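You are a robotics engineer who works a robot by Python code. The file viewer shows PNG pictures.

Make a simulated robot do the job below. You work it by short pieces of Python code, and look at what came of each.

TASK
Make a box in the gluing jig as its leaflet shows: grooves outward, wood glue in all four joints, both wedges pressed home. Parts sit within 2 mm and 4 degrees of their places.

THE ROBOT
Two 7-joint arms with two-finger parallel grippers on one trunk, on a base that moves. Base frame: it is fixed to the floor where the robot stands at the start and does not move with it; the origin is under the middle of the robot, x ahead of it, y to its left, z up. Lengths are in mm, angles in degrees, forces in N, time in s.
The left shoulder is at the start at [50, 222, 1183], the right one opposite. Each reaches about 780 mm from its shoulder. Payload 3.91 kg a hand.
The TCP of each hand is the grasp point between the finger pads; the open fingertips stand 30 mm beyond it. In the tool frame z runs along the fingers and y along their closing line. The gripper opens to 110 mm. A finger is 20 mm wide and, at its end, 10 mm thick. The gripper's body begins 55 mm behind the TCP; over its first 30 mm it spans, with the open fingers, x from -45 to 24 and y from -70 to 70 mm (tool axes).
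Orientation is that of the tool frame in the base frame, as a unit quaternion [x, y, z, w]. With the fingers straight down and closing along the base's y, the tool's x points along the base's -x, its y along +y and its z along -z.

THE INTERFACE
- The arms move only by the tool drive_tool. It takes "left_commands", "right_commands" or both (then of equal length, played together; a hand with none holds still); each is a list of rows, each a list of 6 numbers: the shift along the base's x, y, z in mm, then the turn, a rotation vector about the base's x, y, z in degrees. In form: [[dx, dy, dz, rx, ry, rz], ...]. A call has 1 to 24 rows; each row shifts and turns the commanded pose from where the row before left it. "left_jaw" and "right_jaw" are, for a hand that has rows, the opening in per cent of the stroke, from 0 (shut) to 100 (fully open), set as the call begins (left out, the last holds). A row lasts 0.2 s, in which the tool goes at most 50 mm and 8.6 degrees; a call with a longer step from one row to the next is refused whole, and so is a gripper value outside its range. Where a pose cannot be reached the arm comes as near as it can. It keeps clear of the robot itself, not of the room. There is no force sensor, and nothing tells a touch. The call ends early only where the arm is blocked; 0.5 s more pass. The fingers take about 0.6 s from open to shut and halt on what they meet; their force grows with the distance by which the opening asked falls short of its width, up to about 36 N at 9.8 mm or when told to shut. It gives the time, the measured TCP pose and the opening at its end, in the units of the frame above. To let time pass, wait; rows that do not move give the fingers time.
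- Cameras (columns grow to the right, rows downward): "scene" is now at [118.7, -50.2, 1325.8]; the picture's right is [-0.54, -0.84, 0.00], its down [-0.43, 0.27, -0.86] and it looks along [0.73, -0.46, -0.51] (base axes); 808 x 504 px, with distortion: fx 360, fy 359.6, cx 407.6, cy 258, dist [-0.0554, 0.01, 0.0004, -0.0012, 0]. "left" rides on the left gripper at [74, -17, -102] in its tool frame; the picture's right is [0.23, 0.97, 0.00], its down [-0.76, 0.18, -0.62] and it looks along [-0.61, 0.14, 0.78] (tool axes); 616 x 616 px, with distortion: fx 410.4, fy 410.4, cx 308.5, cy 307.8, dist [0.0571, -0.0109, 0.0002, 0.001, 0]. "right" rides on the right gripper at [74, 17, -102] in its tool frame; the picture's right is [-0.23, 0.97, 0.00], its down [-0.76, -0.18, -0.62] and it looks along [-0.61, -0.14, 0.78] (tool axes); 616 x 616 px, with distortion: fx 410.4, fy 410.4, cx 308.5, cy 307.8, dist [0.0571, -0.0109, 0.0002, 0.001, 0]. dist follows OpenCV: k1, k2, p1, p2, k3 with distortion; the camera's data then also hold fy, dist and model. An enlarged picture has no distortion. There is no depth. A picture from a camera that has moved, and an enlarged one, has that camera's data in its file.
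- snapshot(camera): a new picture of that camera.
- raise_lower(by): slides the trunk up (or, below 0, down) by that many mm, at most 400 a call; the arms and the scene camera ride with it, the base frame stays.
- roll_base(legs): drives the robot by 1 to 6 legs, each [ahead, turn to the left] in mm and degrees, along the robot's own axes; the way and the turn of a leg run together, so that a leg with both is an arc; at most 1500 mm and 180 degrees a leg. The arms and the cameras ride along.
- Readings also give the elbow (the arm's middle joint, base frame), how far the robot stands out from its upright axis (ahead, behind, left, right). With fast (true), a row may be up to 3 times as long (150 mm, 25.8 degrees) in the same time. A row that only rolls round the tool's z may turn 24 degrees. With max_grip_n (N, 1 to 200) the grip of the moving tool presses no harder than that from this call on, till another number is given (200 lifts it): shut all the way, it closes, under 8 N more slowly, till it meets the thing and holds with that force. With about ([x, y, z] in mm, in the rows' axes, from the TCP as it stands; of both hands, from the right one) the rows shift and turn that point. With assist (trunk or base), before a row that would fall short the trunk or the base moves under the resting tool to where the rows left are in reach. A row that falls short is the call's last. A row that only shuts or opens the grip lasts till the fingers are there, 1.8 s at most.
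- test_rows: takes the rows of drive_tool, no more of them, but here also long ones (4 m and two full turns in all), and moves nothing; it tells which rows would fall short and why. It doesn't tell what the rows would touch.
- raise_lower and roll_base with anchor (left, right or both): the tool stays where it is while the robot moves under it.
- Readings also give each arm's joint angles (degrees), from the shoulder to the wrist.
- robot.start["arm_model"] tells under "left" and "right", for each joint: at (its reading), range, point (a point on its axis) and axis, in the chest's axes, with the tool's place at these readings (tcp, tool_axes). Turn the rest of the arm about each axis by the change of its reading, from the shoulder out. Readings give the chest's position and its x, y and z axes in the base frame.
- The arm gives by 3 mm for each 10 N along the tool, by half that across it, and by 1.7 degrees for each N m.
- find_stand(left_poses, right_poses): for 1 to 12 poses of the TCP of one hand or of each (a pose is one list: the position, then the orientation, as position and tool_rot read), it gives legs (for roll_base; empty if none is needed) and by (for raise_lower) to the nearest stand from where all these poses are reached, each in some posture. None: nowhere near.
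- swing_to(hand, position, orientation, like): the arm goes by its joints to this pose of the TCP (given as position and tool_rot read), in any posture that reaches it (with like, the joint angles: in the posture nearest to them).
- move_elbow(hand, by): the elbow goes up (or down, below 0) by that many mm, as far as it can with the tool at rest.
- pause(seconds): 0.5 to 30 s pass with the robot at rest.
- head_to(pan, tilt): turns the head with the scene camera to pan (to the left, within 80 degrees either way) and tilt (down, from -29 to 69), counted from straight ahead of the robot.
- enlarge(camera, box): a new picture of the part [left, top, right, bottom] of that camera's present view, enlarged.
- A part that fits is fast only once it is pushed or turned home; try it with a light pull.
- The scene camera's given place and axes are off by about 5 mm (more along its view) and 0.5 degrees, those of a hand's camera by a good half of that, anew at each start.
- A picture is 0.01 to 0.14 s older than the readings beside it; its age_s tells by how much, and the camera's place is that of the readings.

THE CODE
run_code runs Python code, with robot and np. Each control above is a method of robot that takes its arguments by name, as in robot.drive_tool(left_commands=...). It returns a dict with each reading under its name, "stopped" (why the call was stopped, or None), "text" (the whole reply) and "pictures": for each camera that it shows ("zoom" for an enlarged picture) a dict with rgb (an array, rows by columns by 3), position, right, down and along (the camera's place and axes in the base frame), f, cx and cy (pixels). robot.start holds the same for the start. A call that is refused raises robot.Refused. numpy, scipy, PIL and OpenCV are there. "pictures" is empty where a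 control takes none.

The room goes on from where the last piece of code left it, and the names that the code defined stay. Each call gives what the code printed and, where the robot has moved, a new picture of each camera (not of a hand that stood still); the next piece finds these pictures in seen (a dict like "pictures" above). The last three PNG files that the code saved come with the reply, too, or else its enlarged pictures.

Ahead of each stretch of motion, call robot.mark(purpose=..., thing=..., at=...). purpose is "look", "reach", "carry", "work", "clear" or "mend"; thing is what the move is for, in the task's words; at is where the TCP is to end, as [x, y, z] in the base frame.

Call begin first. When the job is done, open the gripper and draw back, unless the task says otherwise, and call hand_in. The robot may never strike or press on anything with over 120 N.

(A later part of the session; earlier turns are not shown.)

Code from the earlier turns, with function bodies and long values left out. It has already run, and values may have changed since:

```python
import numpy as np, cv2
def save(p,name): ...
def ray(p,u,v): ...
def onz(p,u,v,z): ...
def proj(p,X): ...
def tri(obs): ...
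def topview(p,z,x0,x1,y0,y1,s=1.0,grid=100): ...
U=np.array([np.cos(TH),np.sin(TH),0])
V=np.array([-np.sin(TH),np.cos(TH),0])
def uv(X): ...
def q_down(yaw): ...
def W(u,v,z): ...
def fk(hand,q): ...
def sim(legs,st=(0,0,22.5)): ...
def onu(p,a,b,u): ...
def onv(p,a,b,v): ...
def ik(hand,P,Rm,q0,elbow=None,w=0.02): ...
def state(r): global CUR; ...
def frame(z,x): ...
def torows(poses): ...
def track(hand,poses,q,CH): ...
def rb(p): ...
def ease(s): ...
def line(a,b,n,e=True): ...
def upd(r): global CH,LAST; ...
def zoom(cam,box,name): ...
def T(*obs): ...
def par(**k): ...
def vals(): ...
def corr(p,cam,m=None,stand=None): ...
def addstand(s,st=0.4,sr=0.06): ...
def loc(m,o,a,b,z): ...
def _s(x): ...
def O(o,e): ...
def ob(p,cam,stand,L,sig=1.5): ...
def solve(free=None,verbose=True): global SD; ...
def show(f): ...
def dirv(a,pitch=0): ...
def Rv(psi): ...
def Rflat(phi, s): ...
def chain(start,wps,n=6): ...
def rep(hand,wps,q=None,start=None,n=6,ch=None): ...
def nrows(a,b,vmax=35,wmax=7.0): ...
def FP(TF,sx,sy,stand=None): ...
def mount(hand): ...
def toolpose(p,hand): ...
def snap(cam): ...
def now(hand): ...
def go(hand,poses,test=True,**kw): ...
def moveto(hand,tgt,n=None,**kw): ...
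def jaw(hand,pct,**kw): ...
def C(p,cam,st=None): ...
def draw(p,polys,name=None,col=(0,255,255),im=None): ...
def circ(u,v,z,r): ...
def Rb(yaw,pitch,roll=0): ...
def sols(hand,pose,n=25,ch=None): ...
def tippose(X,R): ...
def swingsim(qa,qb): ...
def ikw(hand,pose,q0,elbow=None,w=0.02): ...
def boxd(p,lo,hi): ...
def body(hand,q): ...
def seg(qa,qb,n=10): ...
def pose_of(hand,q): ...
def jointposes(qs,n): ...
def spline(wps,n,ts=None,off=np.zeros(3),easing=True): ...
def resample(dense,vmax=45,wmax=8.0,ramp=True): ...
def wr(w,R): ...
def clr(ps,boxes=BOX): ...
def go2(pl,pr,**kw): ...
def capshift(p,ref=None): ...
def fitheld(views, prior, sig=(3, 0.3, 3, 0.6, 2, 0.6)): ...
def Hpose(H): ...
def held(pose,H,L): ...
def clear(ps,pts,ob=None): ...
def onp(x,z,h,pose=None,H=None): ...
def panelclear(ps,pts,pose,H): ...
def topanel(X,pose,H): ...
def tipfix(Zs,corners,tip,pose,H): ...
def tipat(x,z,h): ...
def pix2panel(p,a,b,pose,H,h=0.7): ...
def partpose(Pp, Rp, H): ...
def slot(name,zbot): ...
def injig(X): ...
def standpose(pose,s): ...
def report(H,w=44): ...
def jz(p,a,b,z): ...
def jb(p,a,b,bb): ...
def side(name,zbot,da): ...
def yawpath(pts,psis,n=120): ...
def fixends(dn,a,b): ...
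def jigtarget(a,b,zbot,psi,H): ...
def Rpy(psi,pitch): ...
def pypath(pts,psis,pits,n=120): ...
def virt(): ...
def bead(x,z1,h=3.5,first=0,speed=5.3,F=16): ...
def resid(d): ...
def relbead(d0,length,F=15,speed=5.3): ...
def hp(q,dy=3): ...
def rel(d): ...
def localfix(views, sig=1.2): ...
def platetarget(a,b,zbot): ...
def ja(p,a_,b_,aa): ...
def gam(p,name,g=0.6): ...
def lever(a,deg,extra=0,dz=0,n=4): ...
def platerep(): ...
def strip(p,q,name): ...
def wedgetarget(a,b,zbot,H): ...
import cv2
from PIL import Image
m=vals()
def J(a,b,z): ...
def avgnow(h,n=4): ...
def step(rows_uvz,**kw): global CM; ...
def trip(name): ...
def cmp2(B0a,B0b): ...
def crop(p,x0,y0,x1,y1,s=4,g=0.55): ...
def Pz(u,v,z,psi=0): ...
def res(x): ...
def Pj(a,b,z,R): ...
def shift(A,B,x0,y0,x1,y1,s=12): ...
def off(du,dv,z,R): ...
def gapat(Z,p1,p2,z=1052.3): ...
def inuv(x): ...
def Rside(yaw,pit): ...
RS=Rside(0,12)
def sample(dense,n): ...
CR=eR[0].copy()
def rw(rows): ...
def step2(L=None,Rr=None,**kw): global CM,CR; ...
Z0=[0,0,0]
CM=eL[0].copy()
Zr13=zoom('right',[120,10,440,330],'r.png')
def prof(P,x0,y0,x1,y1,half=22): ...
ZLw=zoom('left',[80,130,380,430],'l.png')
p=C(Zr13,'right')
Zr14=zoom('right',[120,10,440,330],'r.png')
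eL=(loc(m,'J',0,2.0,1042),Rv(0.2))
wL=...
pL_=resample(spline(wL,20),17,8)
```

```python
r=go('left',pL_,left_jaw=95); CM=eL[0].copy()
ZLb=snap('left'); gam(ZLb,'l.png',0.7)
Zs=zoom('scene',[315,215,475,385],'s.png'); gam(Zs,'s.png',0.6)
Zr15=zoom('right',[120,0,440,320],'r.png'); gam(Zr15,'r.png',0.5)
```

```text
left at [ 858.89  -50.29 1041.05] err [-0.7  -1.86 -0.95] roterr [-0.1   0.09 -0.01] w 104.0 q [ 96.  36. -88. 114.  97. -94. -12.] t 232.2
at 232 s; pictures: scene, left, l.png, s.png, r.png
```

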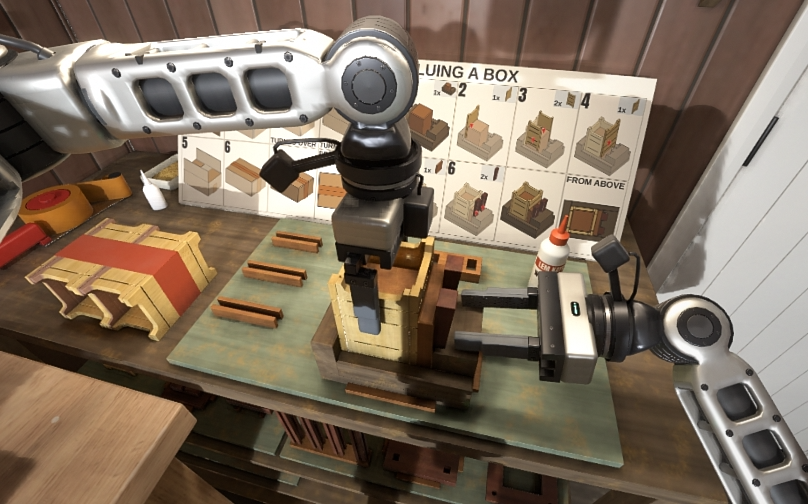

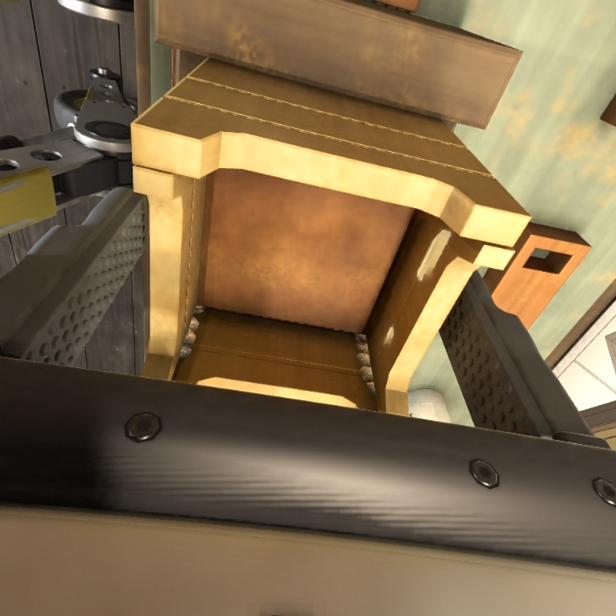

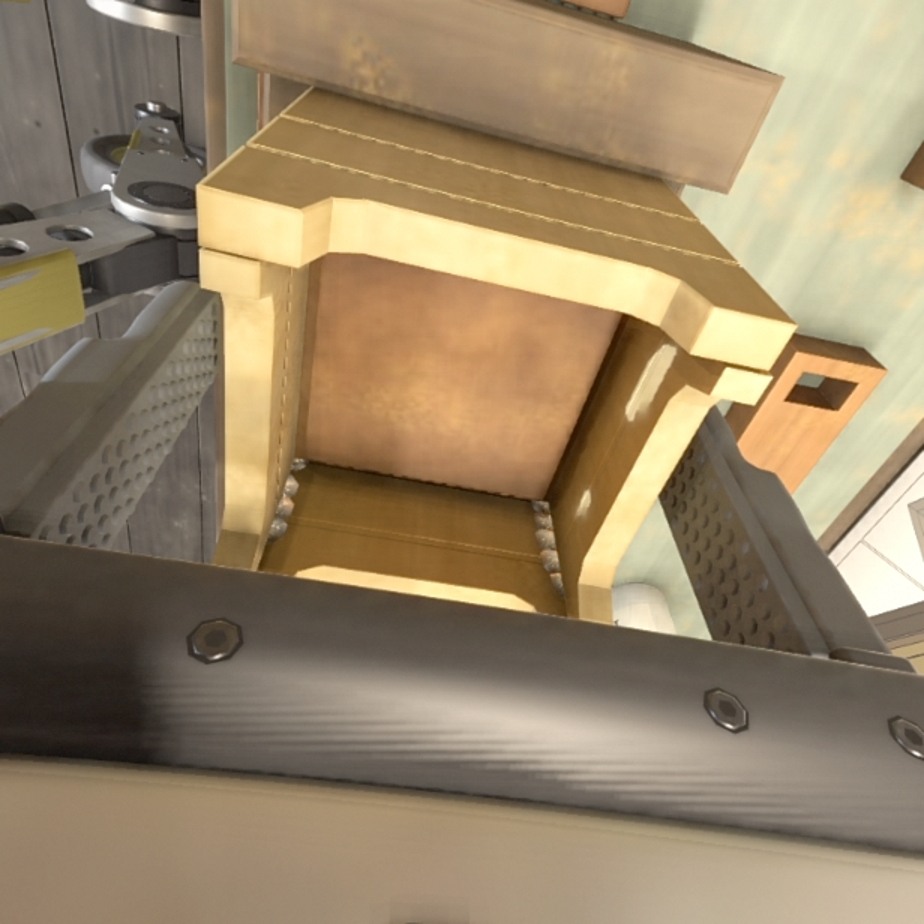

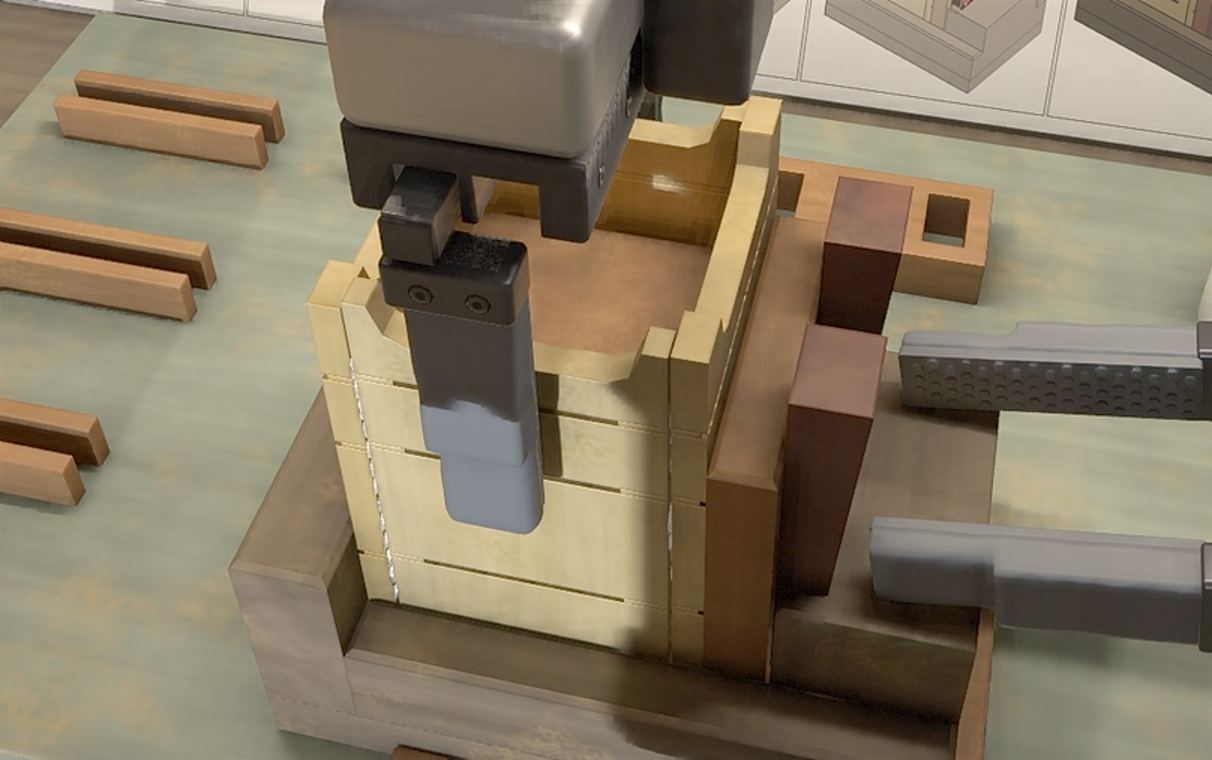

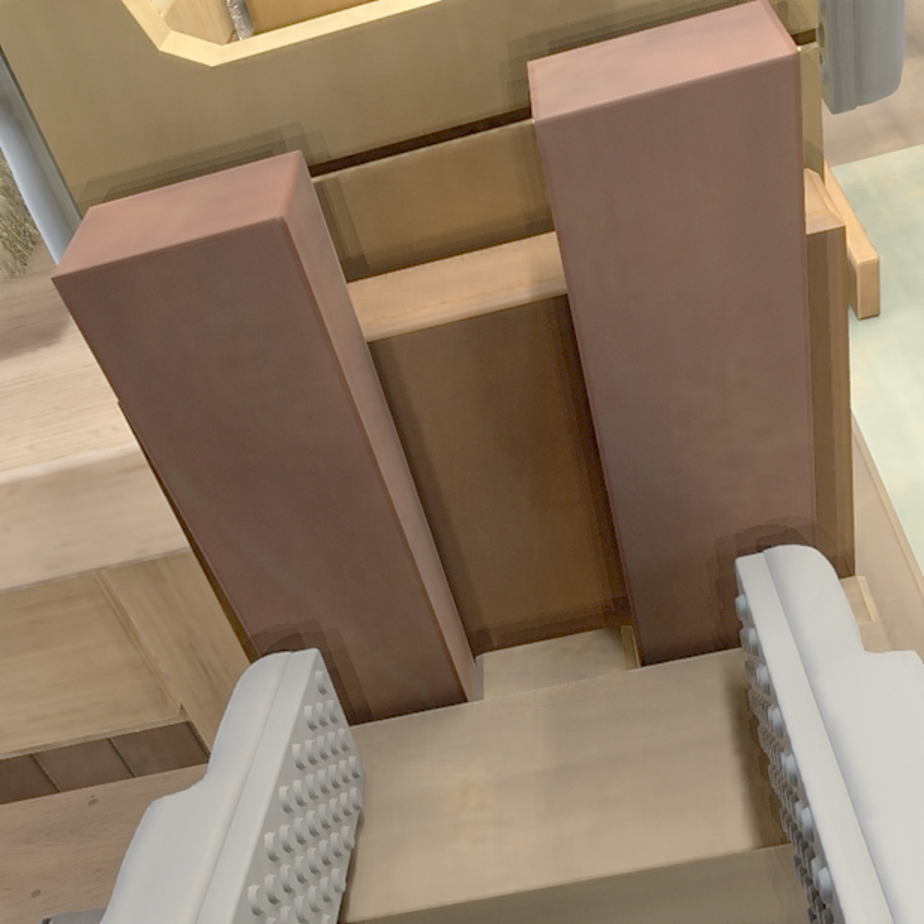

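```python
Zq=zoom('scene',[395,90,475,170],'s.png'); gam(Zq,'s.png',0.8)
Zb1=zoom('left',[430,180,550,300],'l1.png'); gam(Zb1,'l1.png',0.8)
Zb2=zoom('left',[115,105,235,225],'l2.png'); gam(Zb2,'l2.png',0.8)
p=C(ZLb,'left'); tp=toolpose(ZLb,'left'); print(injig(tp[0]))
for nm,(c,r_) in dict(backNearOuter=(197,187),backFarOuter=(797,326),backNearIn=(199,245),backFarIn=(772,370),nearSideOuter=(200,287),farSideOuter=(755,404)).items(): print(nm,jz(p,c/1.5,r_/1.5,1053))
```

```text
[  -0.71    0.14 1041.05]
backNearOuter [  44.32   43.11 1053.  ]
backFarOuter [  44.36  -43.78 1053.  ]
backNearIn [  36.65   43.18 1053.  ]
backFarIn [  36.76  -44.26 1053.  ]
nearSideOuter [  30.47   43.28 1053.  ]
farSideOuter [  30.38  -45.01 1053.  ]
at 232 s; pictures: s.png, l1.png, l2.png
```

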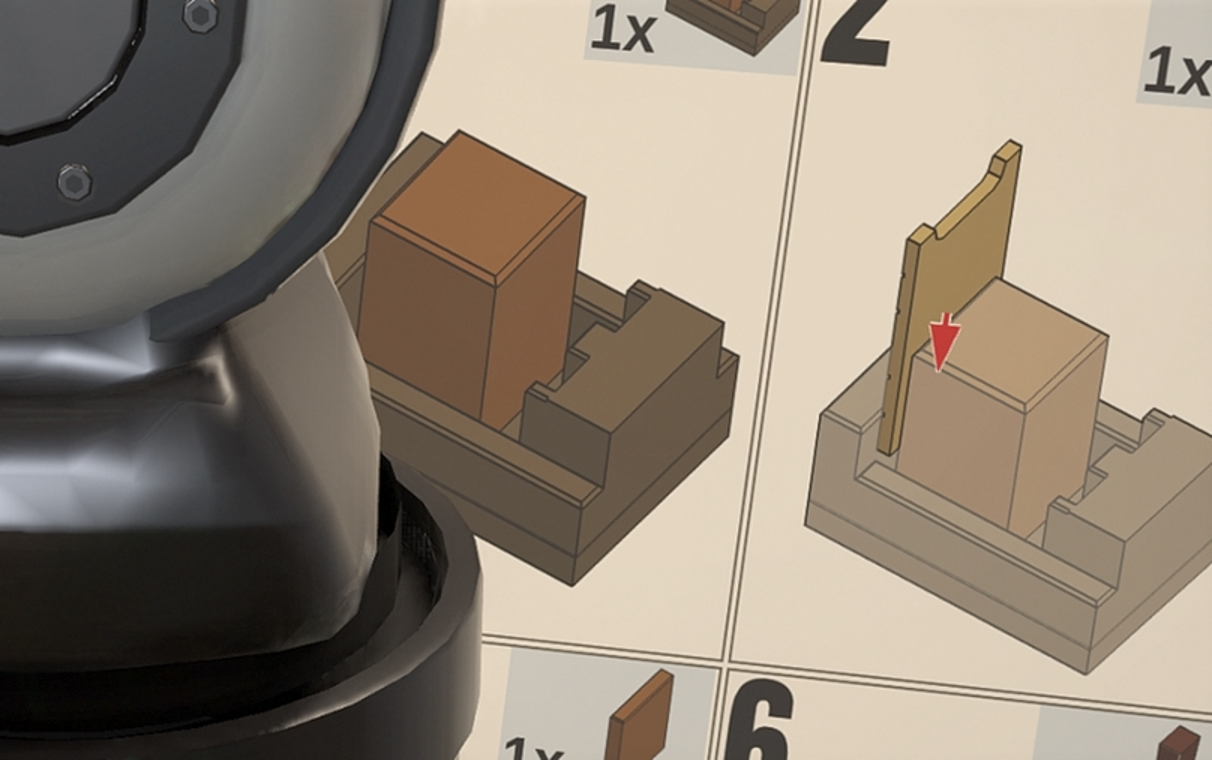

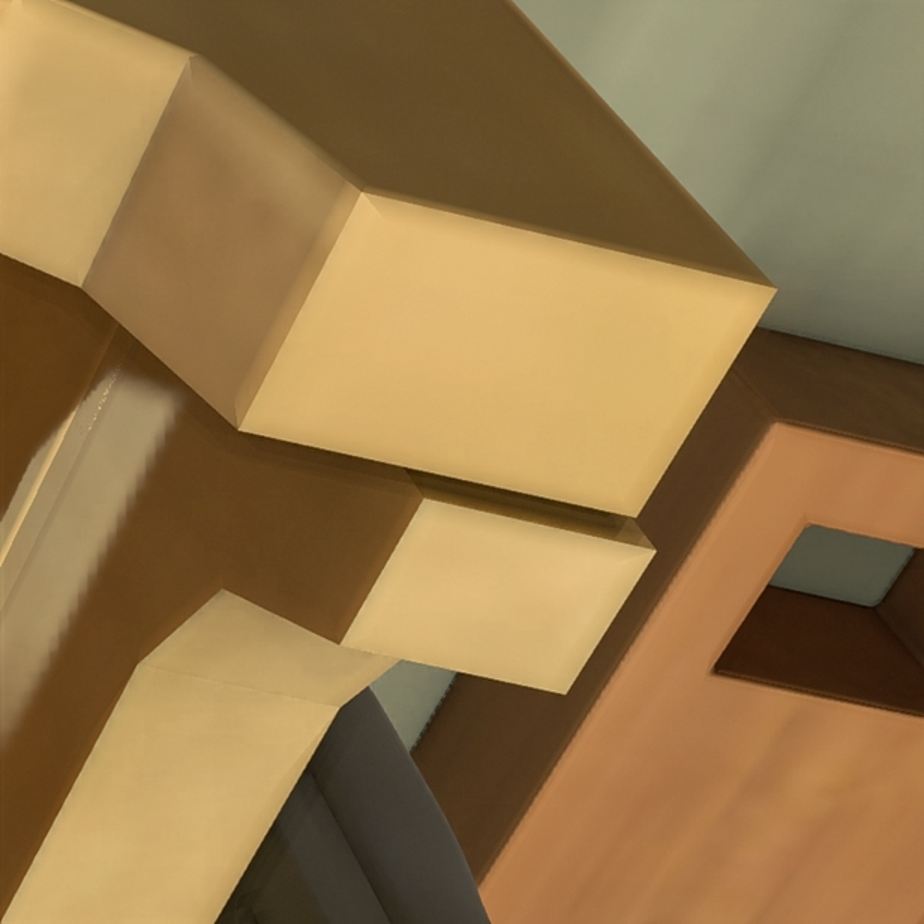

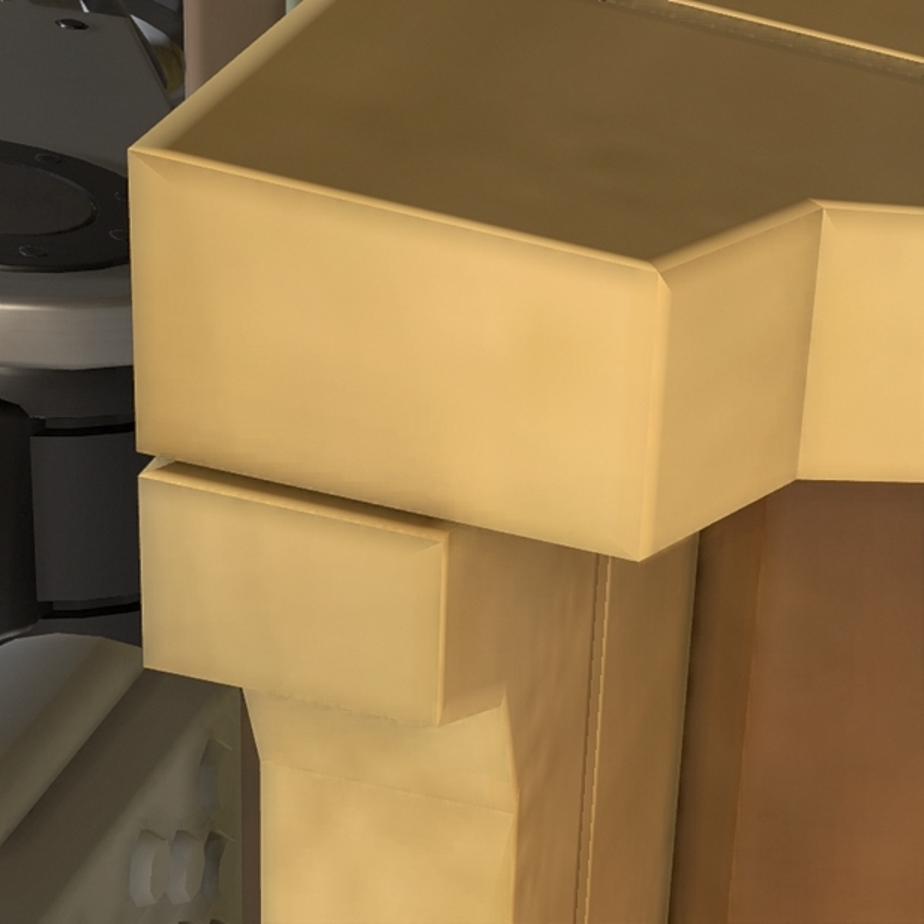

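```python
Zs0=robot.enlarge(camera='scene',box=[305,215,495,415])['pictures']['zoom']
robot.mark(purpose='mend',thing='box',at=list(map(float,CM+np.array([0,0,52]))))
r=step2([[0,-0.7,0],Z0,Z0,[0,0,3],[0,0,5],[0,0,5],[0,0,5]],None,left_jaw=0)
Zs1=robot.enlarge(camera='scene',box=[305,215,495,415])['pictures']['zoom']
im=np.hstack([Zs0['rgb'],Zs1['rgb']]); Image.fromarray((255*(im/255.)**0.6).astype(np.uint8)).save('s.png')
Zr16=zoom('right',[120,0,440,320],'r.png'); gam(Zr16,'r.png',0.5)
```

```text
stopped None t 238.7
  left [  -1.2   -0.8 1056.3] defl [-1.2 -2.1 -3.7] w 86.8
  right [-114.2   -1.1  988.5] defl [ 0.8 -2.6  5. ] w 50.5
at 240 s; pictures: scene, left, s.png, r.png
```

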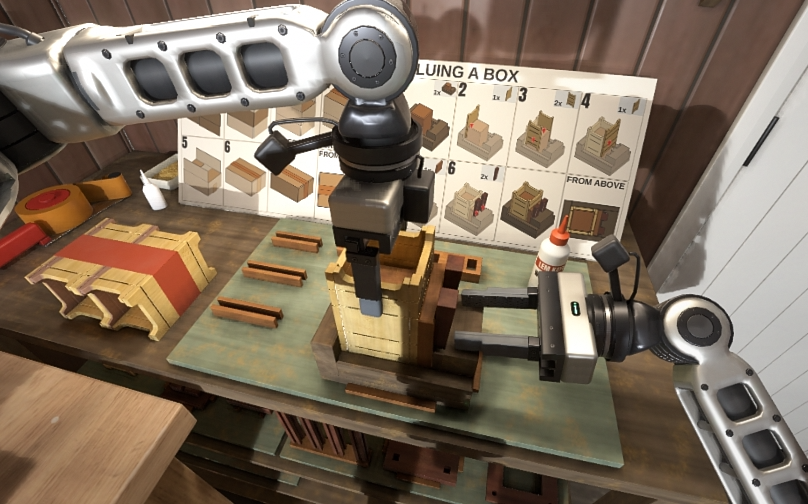

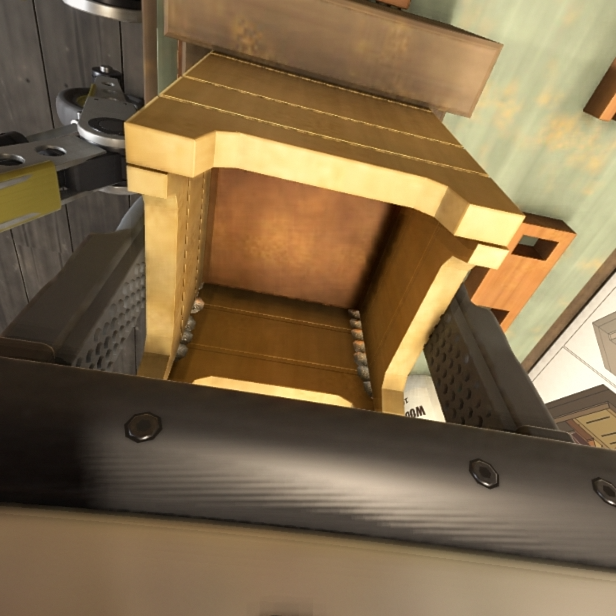

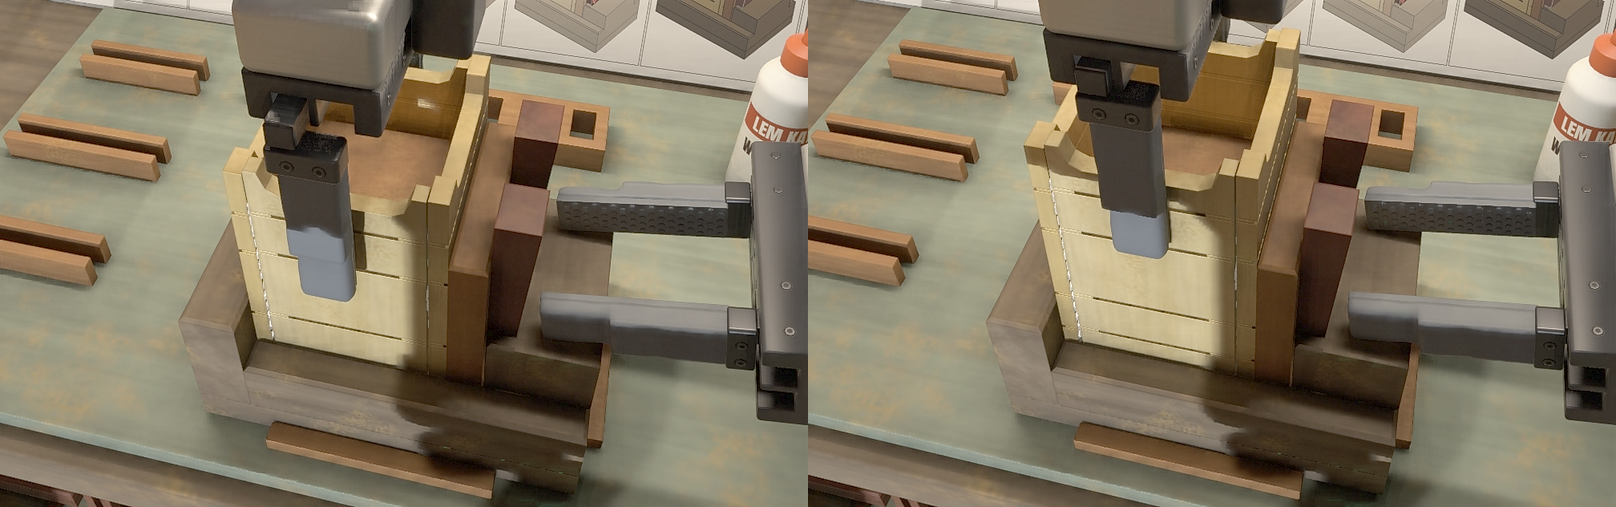

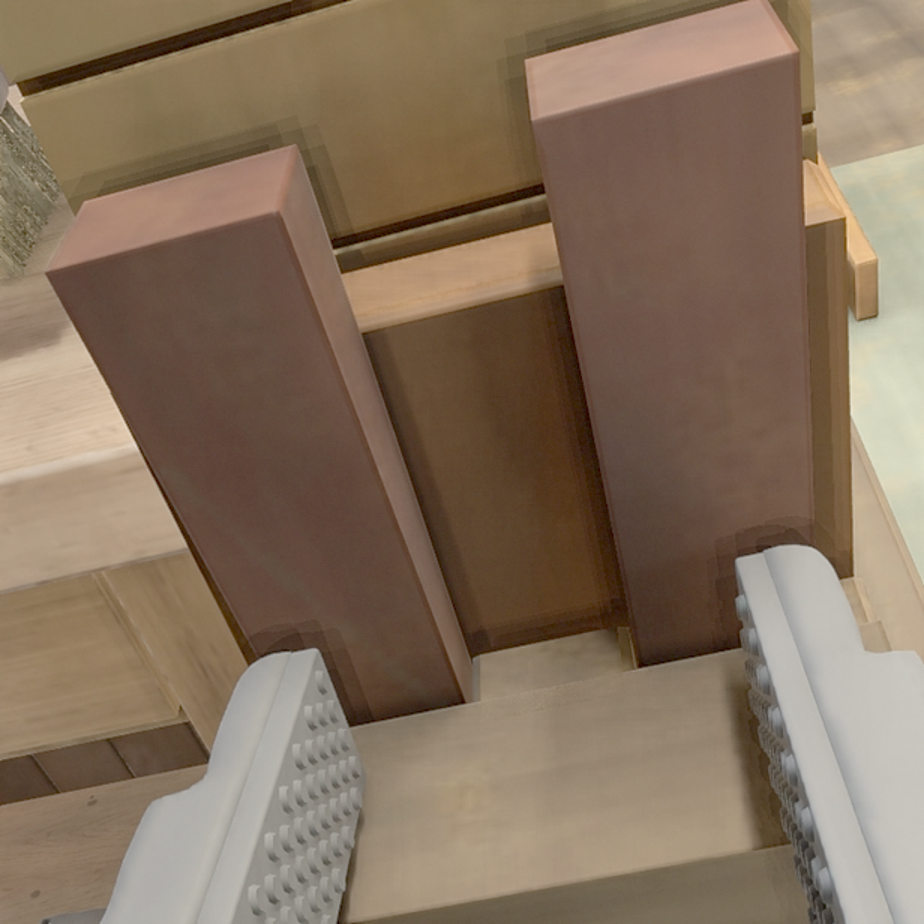

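```python
r=step2([[0,0,6],[0,0,8],[0,0,8],[0,0,8],[0,0,5]],None)
Zs1=robot.enlarge(camera='scene',box=[305,215,495,415])['pictures']['zoom']
gam(Zs1,'s.png',0.55)
Zr17=robot.enlarge(camera='right',box=[120,0,440,320])['pictures']['zoom']; gam(Zr17,'r.png',0.5)
Zs2=robot.enlarge(camera='scene',box=[385,300,475,385])['pictures']['zoom']; gam(Zs2,'s2.png',0.45)
```

```text
stopped None t 243.5
  left [  -1.2   -0.4 1090.7] defl [-1.2 -1.7 -4.3] w 86.8
  right [-113.6   -0.8  988. ] defl [ 1.4 -2.3  4.5] w 50.5
at 246 s; pictures: scene, left, s.png, r.png, s2.png
```

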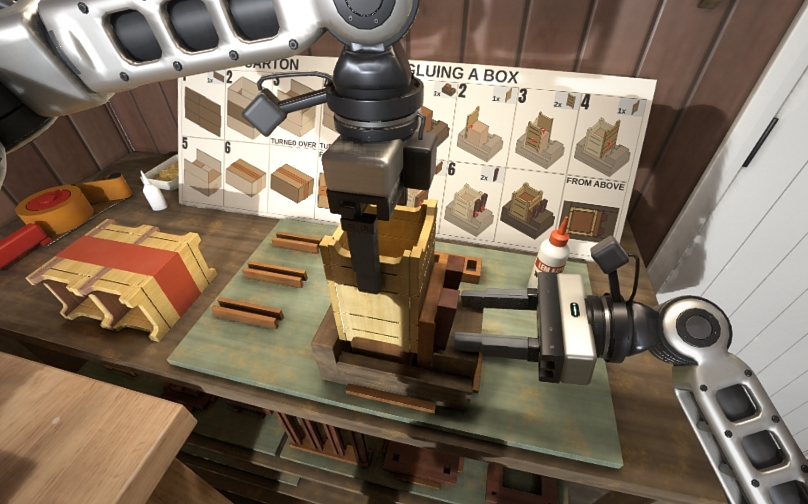

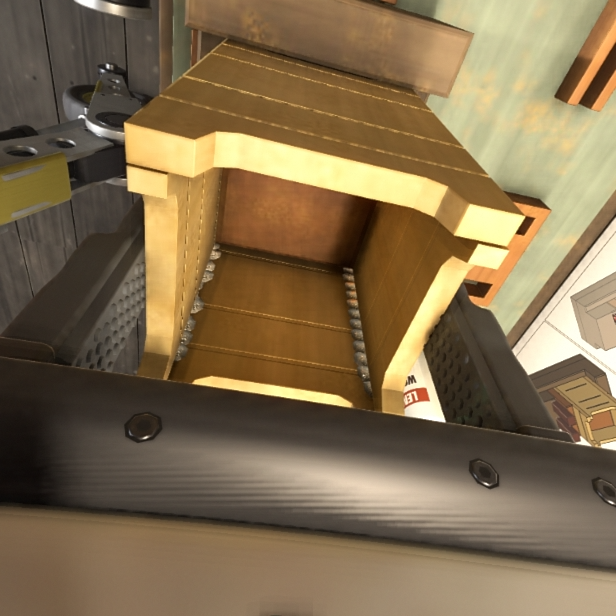

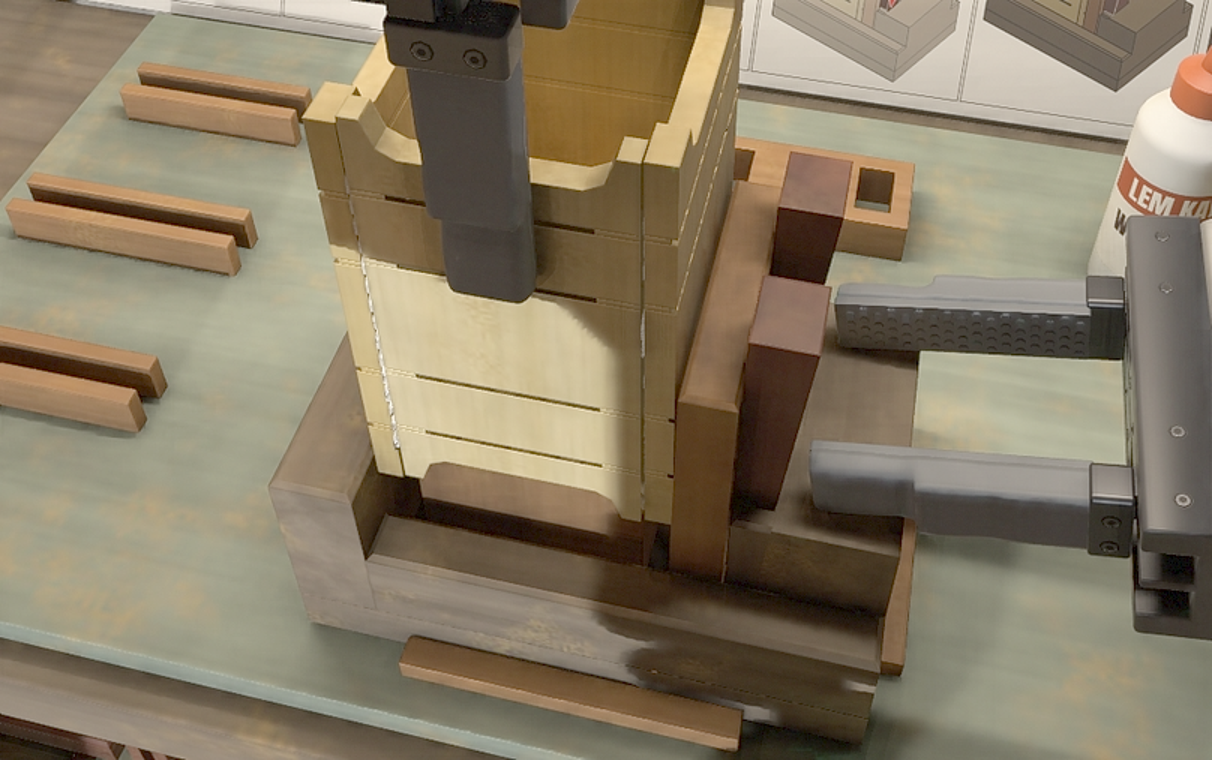

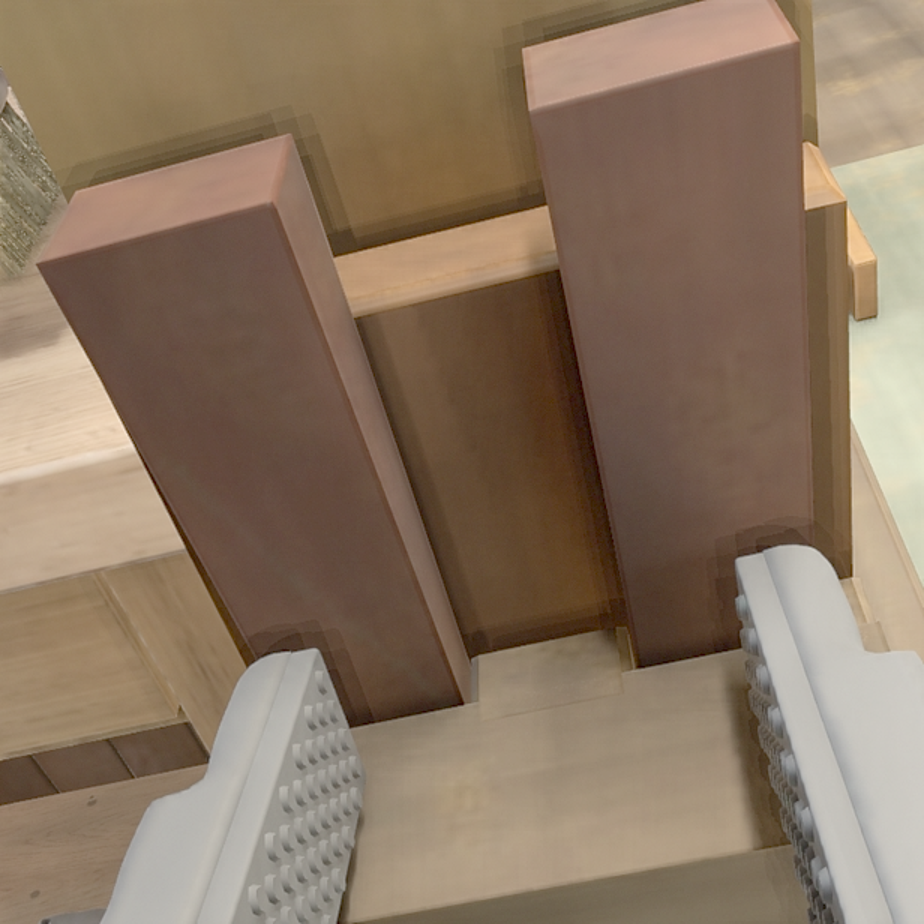

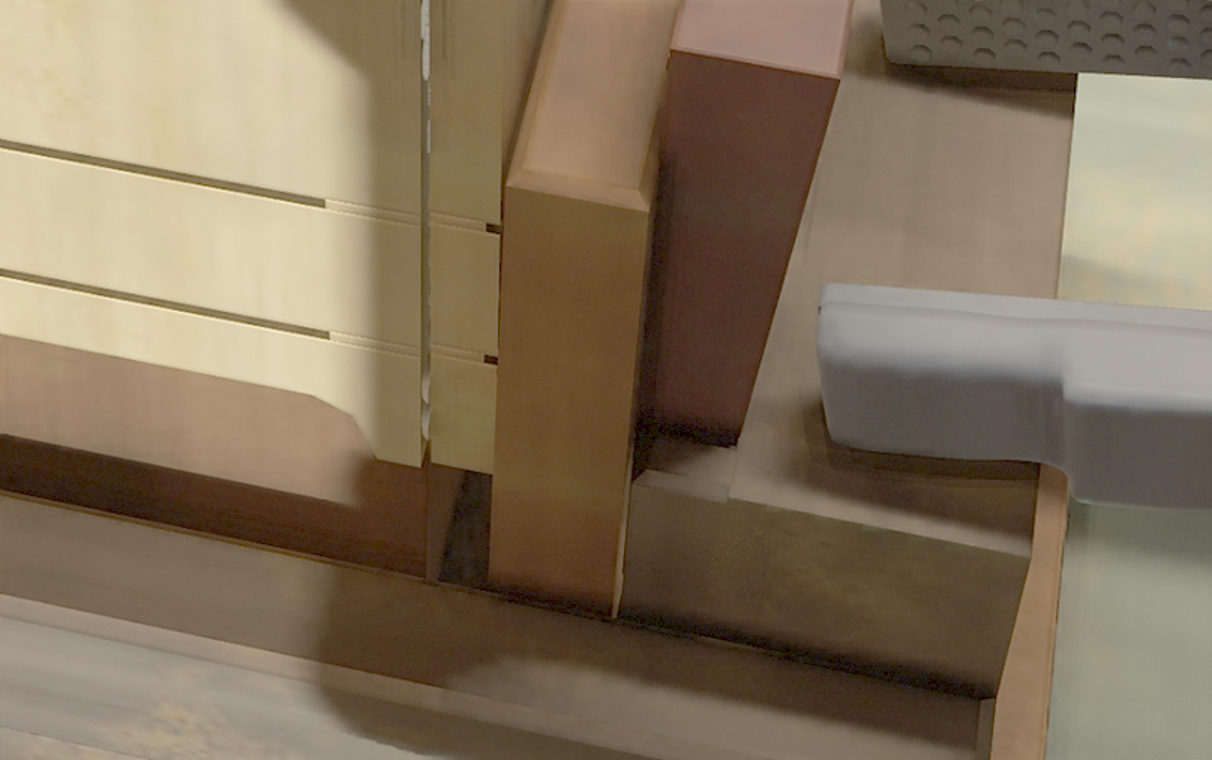

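```python
gP=loc(m,'J',-81.5,2.0,1006.5)
robot.mark(purpose='mend',thing='pressure plate',at=list(map(float,gP)))
r=step2([[0,0,-2],[0,0,-0.5]],[[0,0,4],[0,0,5]])
d=gP-CR; du,dv,dz=d@U,d@V,d[2]
r=step2(None,[[0,0,0.3*dz],[0.08*du,0.3*dv,0.35*dz],[0.3*du,0.4*dv,0.25*dz],[0.37*du,0.3*dv,0.1*dz],[0.25*du,0,0]],right_jaw=93)
Sr=snap('right'); gam(Sr,'r.png',0.55)
Zs2=robot.enlarge(camera='scene',box=[385,255,505,385])['pictures']['zoom']; gam(Zs2,'s2.png',0.5)
```

```text
stopped None t 246.4
  left [  -0.9   -1.2 1092. ] defl [-0.9 -2.5 -0.5] w 86.8
  right [-114.3   -0.6  990.5] defl [ 0.7 -2.1 -2. ] w 50.5
stopped None t 248.1
  left [  -1.    -1.2 1092. ] defl [-1.  -2.5 -0.5] w 86.8
  right [ -81.2   -0.1 1004.8] defl [ 0.3 -2.1 -1.7] w 101.3
at 249 s; pictures: scene, right, r.png, s2.png
```

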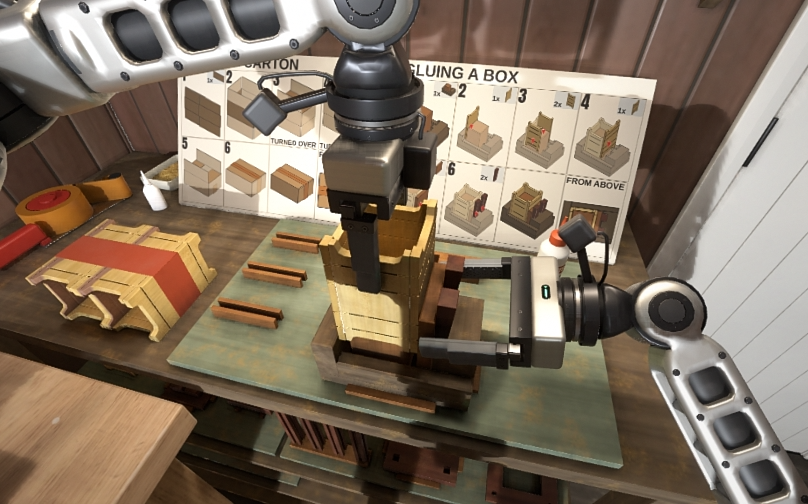

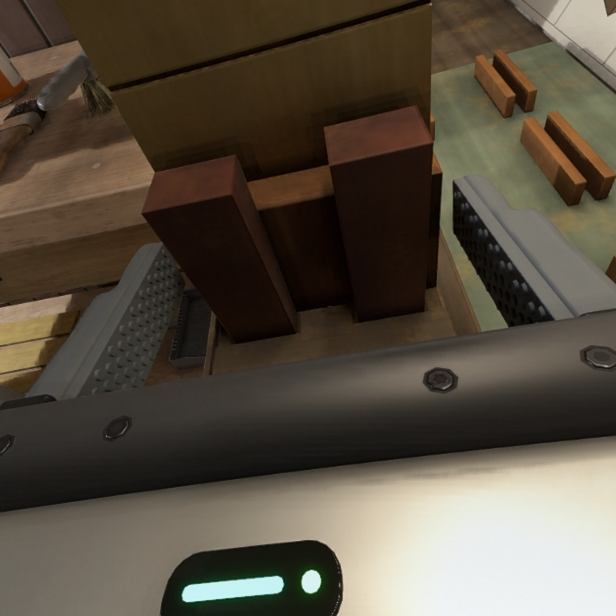

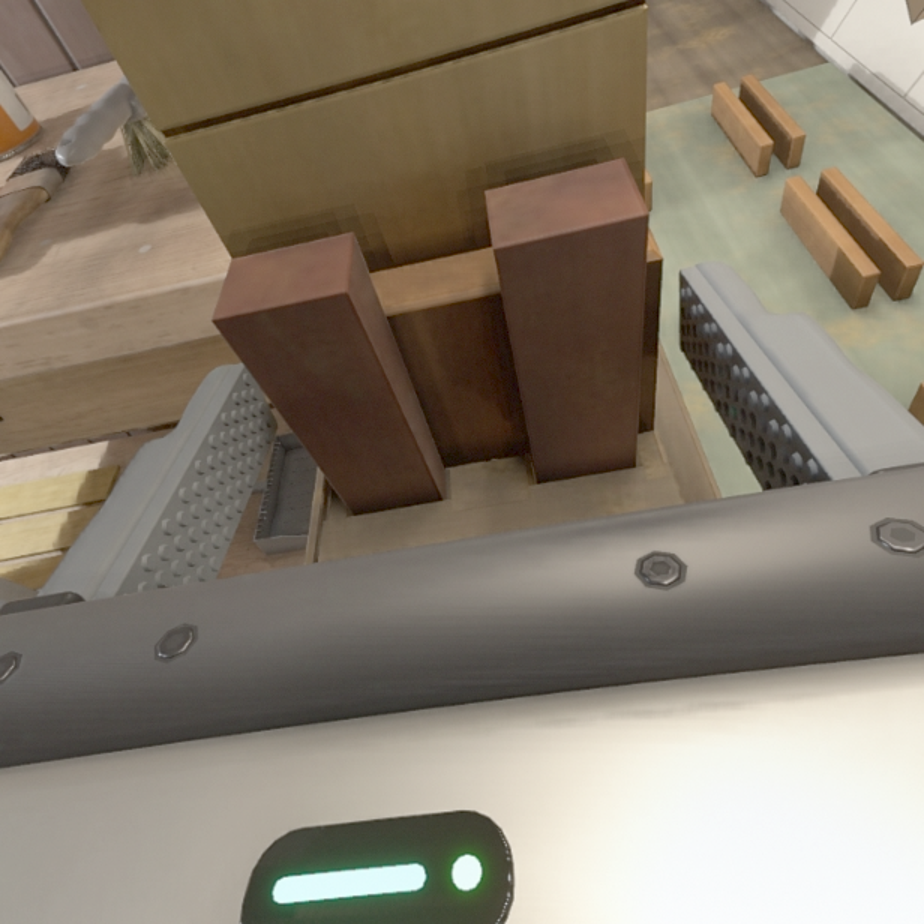

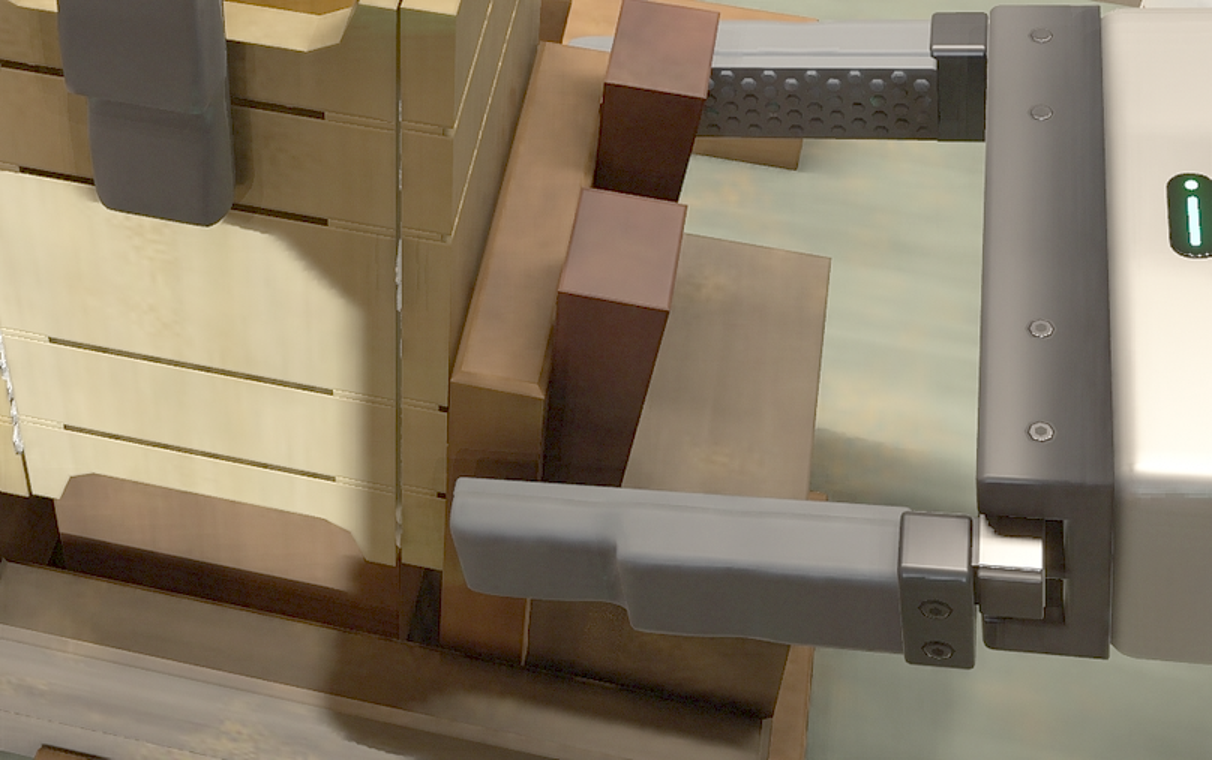

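```python
robot.mark(purpose='mend',thing='pressure plate',at=list(map(float,CR+np.array([0,0,-15])-2*U)))
th=3.0; k=np.radians(th)
r=step2(None,[Z0,Z0,Z0,[-(35*k+0.6)/2,0,-19*k/2,0,-th/2,0],[-(35*k+0.6)/2,0,-19*k/2,0,-th/2,0],[0,0,-3.5],[0,0,-3.5]],right_jaw=0)
Sr=snap('right'); gam(Sr,'r.png',0.55)
Zs2=robot.enlarge(camera='scene',box=[385,280,475,385])['pictures']['zoom']; gam(Zs2,'s2.png',0.45)
```

```text
stopped None t 252.0
  left [  -1.1   -1.  1091.7] defl [-1.1 -2.3 -0.8] w 86.8
  right [ -83.1   -0.2 1000.2] defl [ 0.9 -2.2  1.7] w 87.8
at 253 s; pictures: scene, right, r.png, s2.png
```

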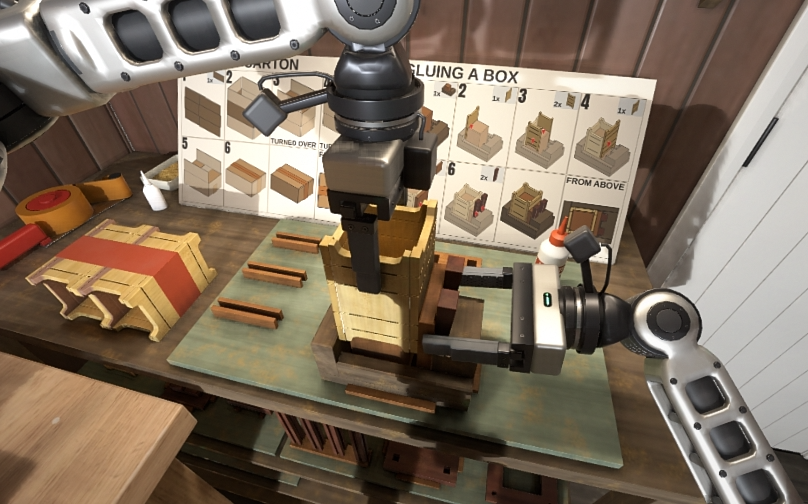

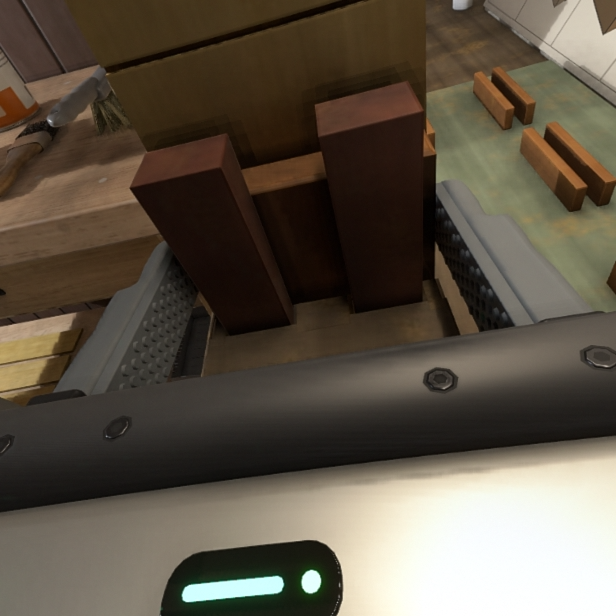

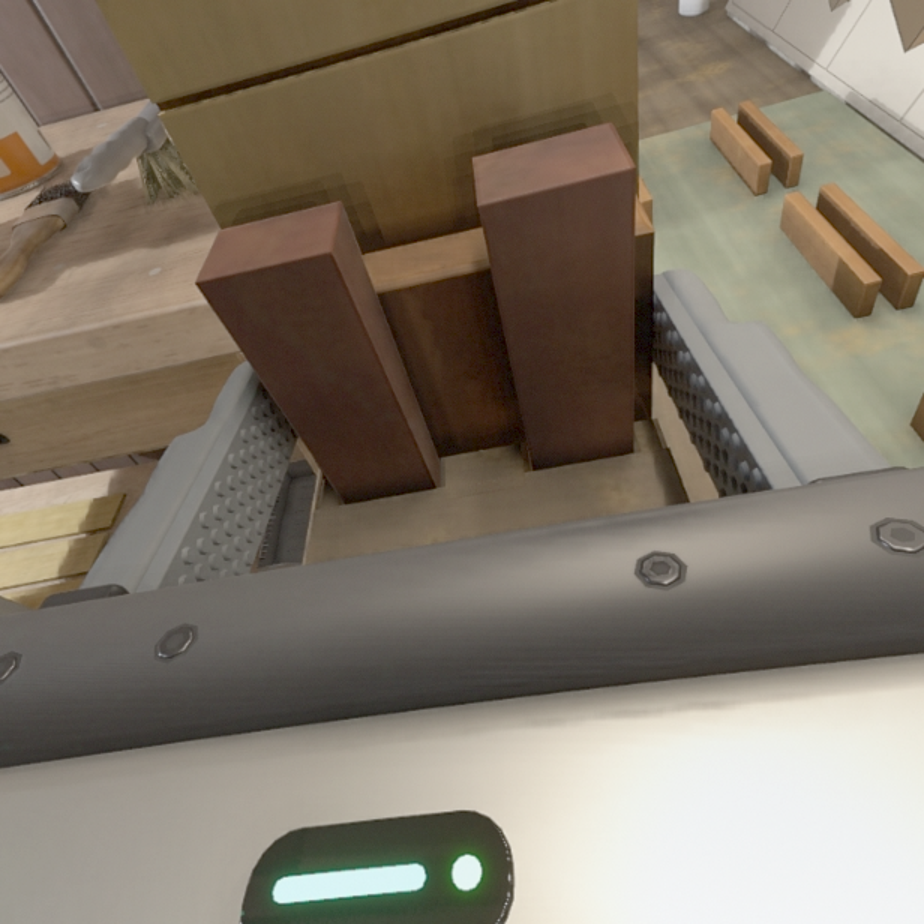

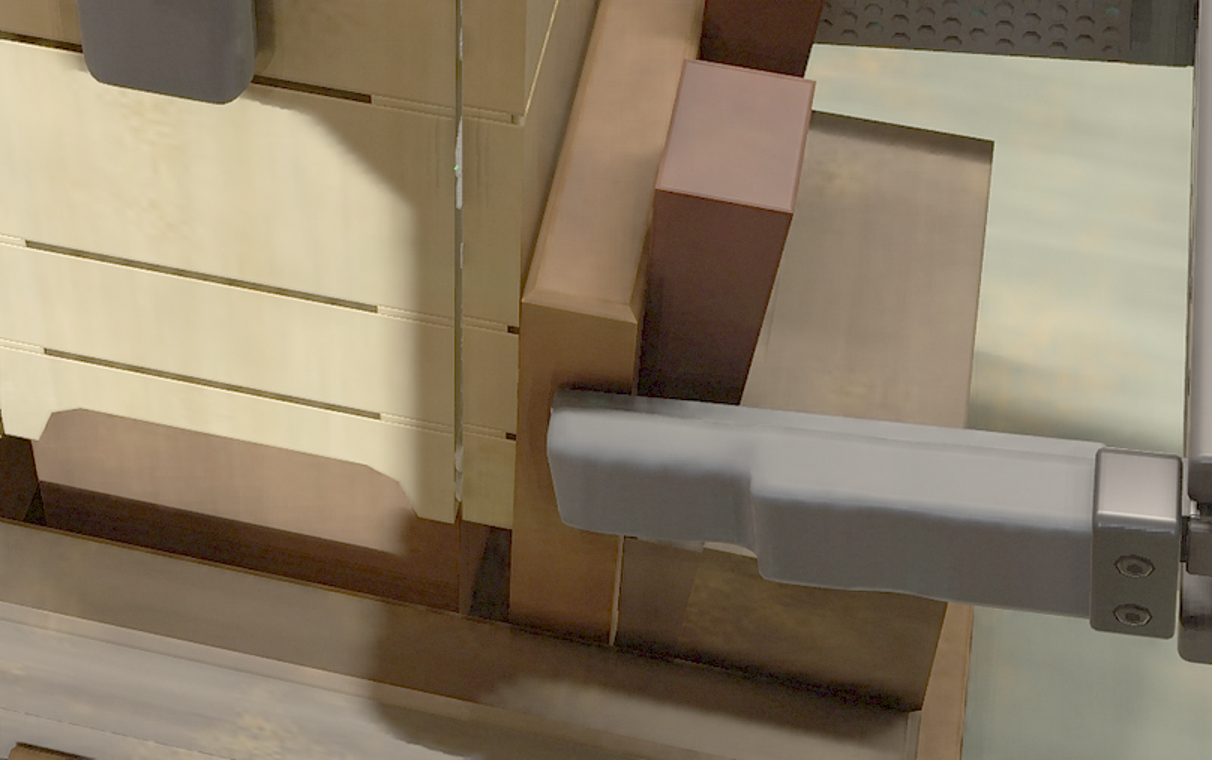

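```python
Za=robot.enlarge(camera='scene',box=[400,310,450,375])['pictures']['zoom']
r=step2(None,[[0,0,2],[0,0,2.3],Z0,Z0],right_jaw=0,max_grip_n=200)
r=step2(None,[[-(30*k+1.2)/2,0,-21*k/2,0,-th/2,0],[-(30*k+1.2)/2,0,-21*k/2,0,-th/2,0]])
print(np.degrees((now('right')[1]*RS.inv()).as_rotvec())@V)
Zb=robot.enlarge(camera='scene',box=[400,310,450,375])['pictures']['zoom']
im=np.hstack([Za['rgb'][:,200:600],Zb['rgb'][:,200:600]]); im=cv2.resize((255*(im/255.)**0.45).astype(np.uint8),None,fx=2,fy=2,interpolation=cv2.INTER_CUBIC); Image.fromarray(im).save('c.png')
```

```text
stopped None t 256.3
  left [  -0.5   -1.7 1092.4] defl [-0.5 -3.  -0.1] w 86.8
  right [-83.6  -1.3 998.7] defl [ 0.4 -3.3 -4.1] w 86.5
stopped None t 257.4
  left [  -0.    -1.  1091.8] defl [-0.  -2.3 -0.7] w 86.8
  right [-84.6  -0.  998.5] defl [ 2.1 -2.  -3.2] w 86.5
-5.131611345316598
at 258 s; pictures: scene, c.png
```

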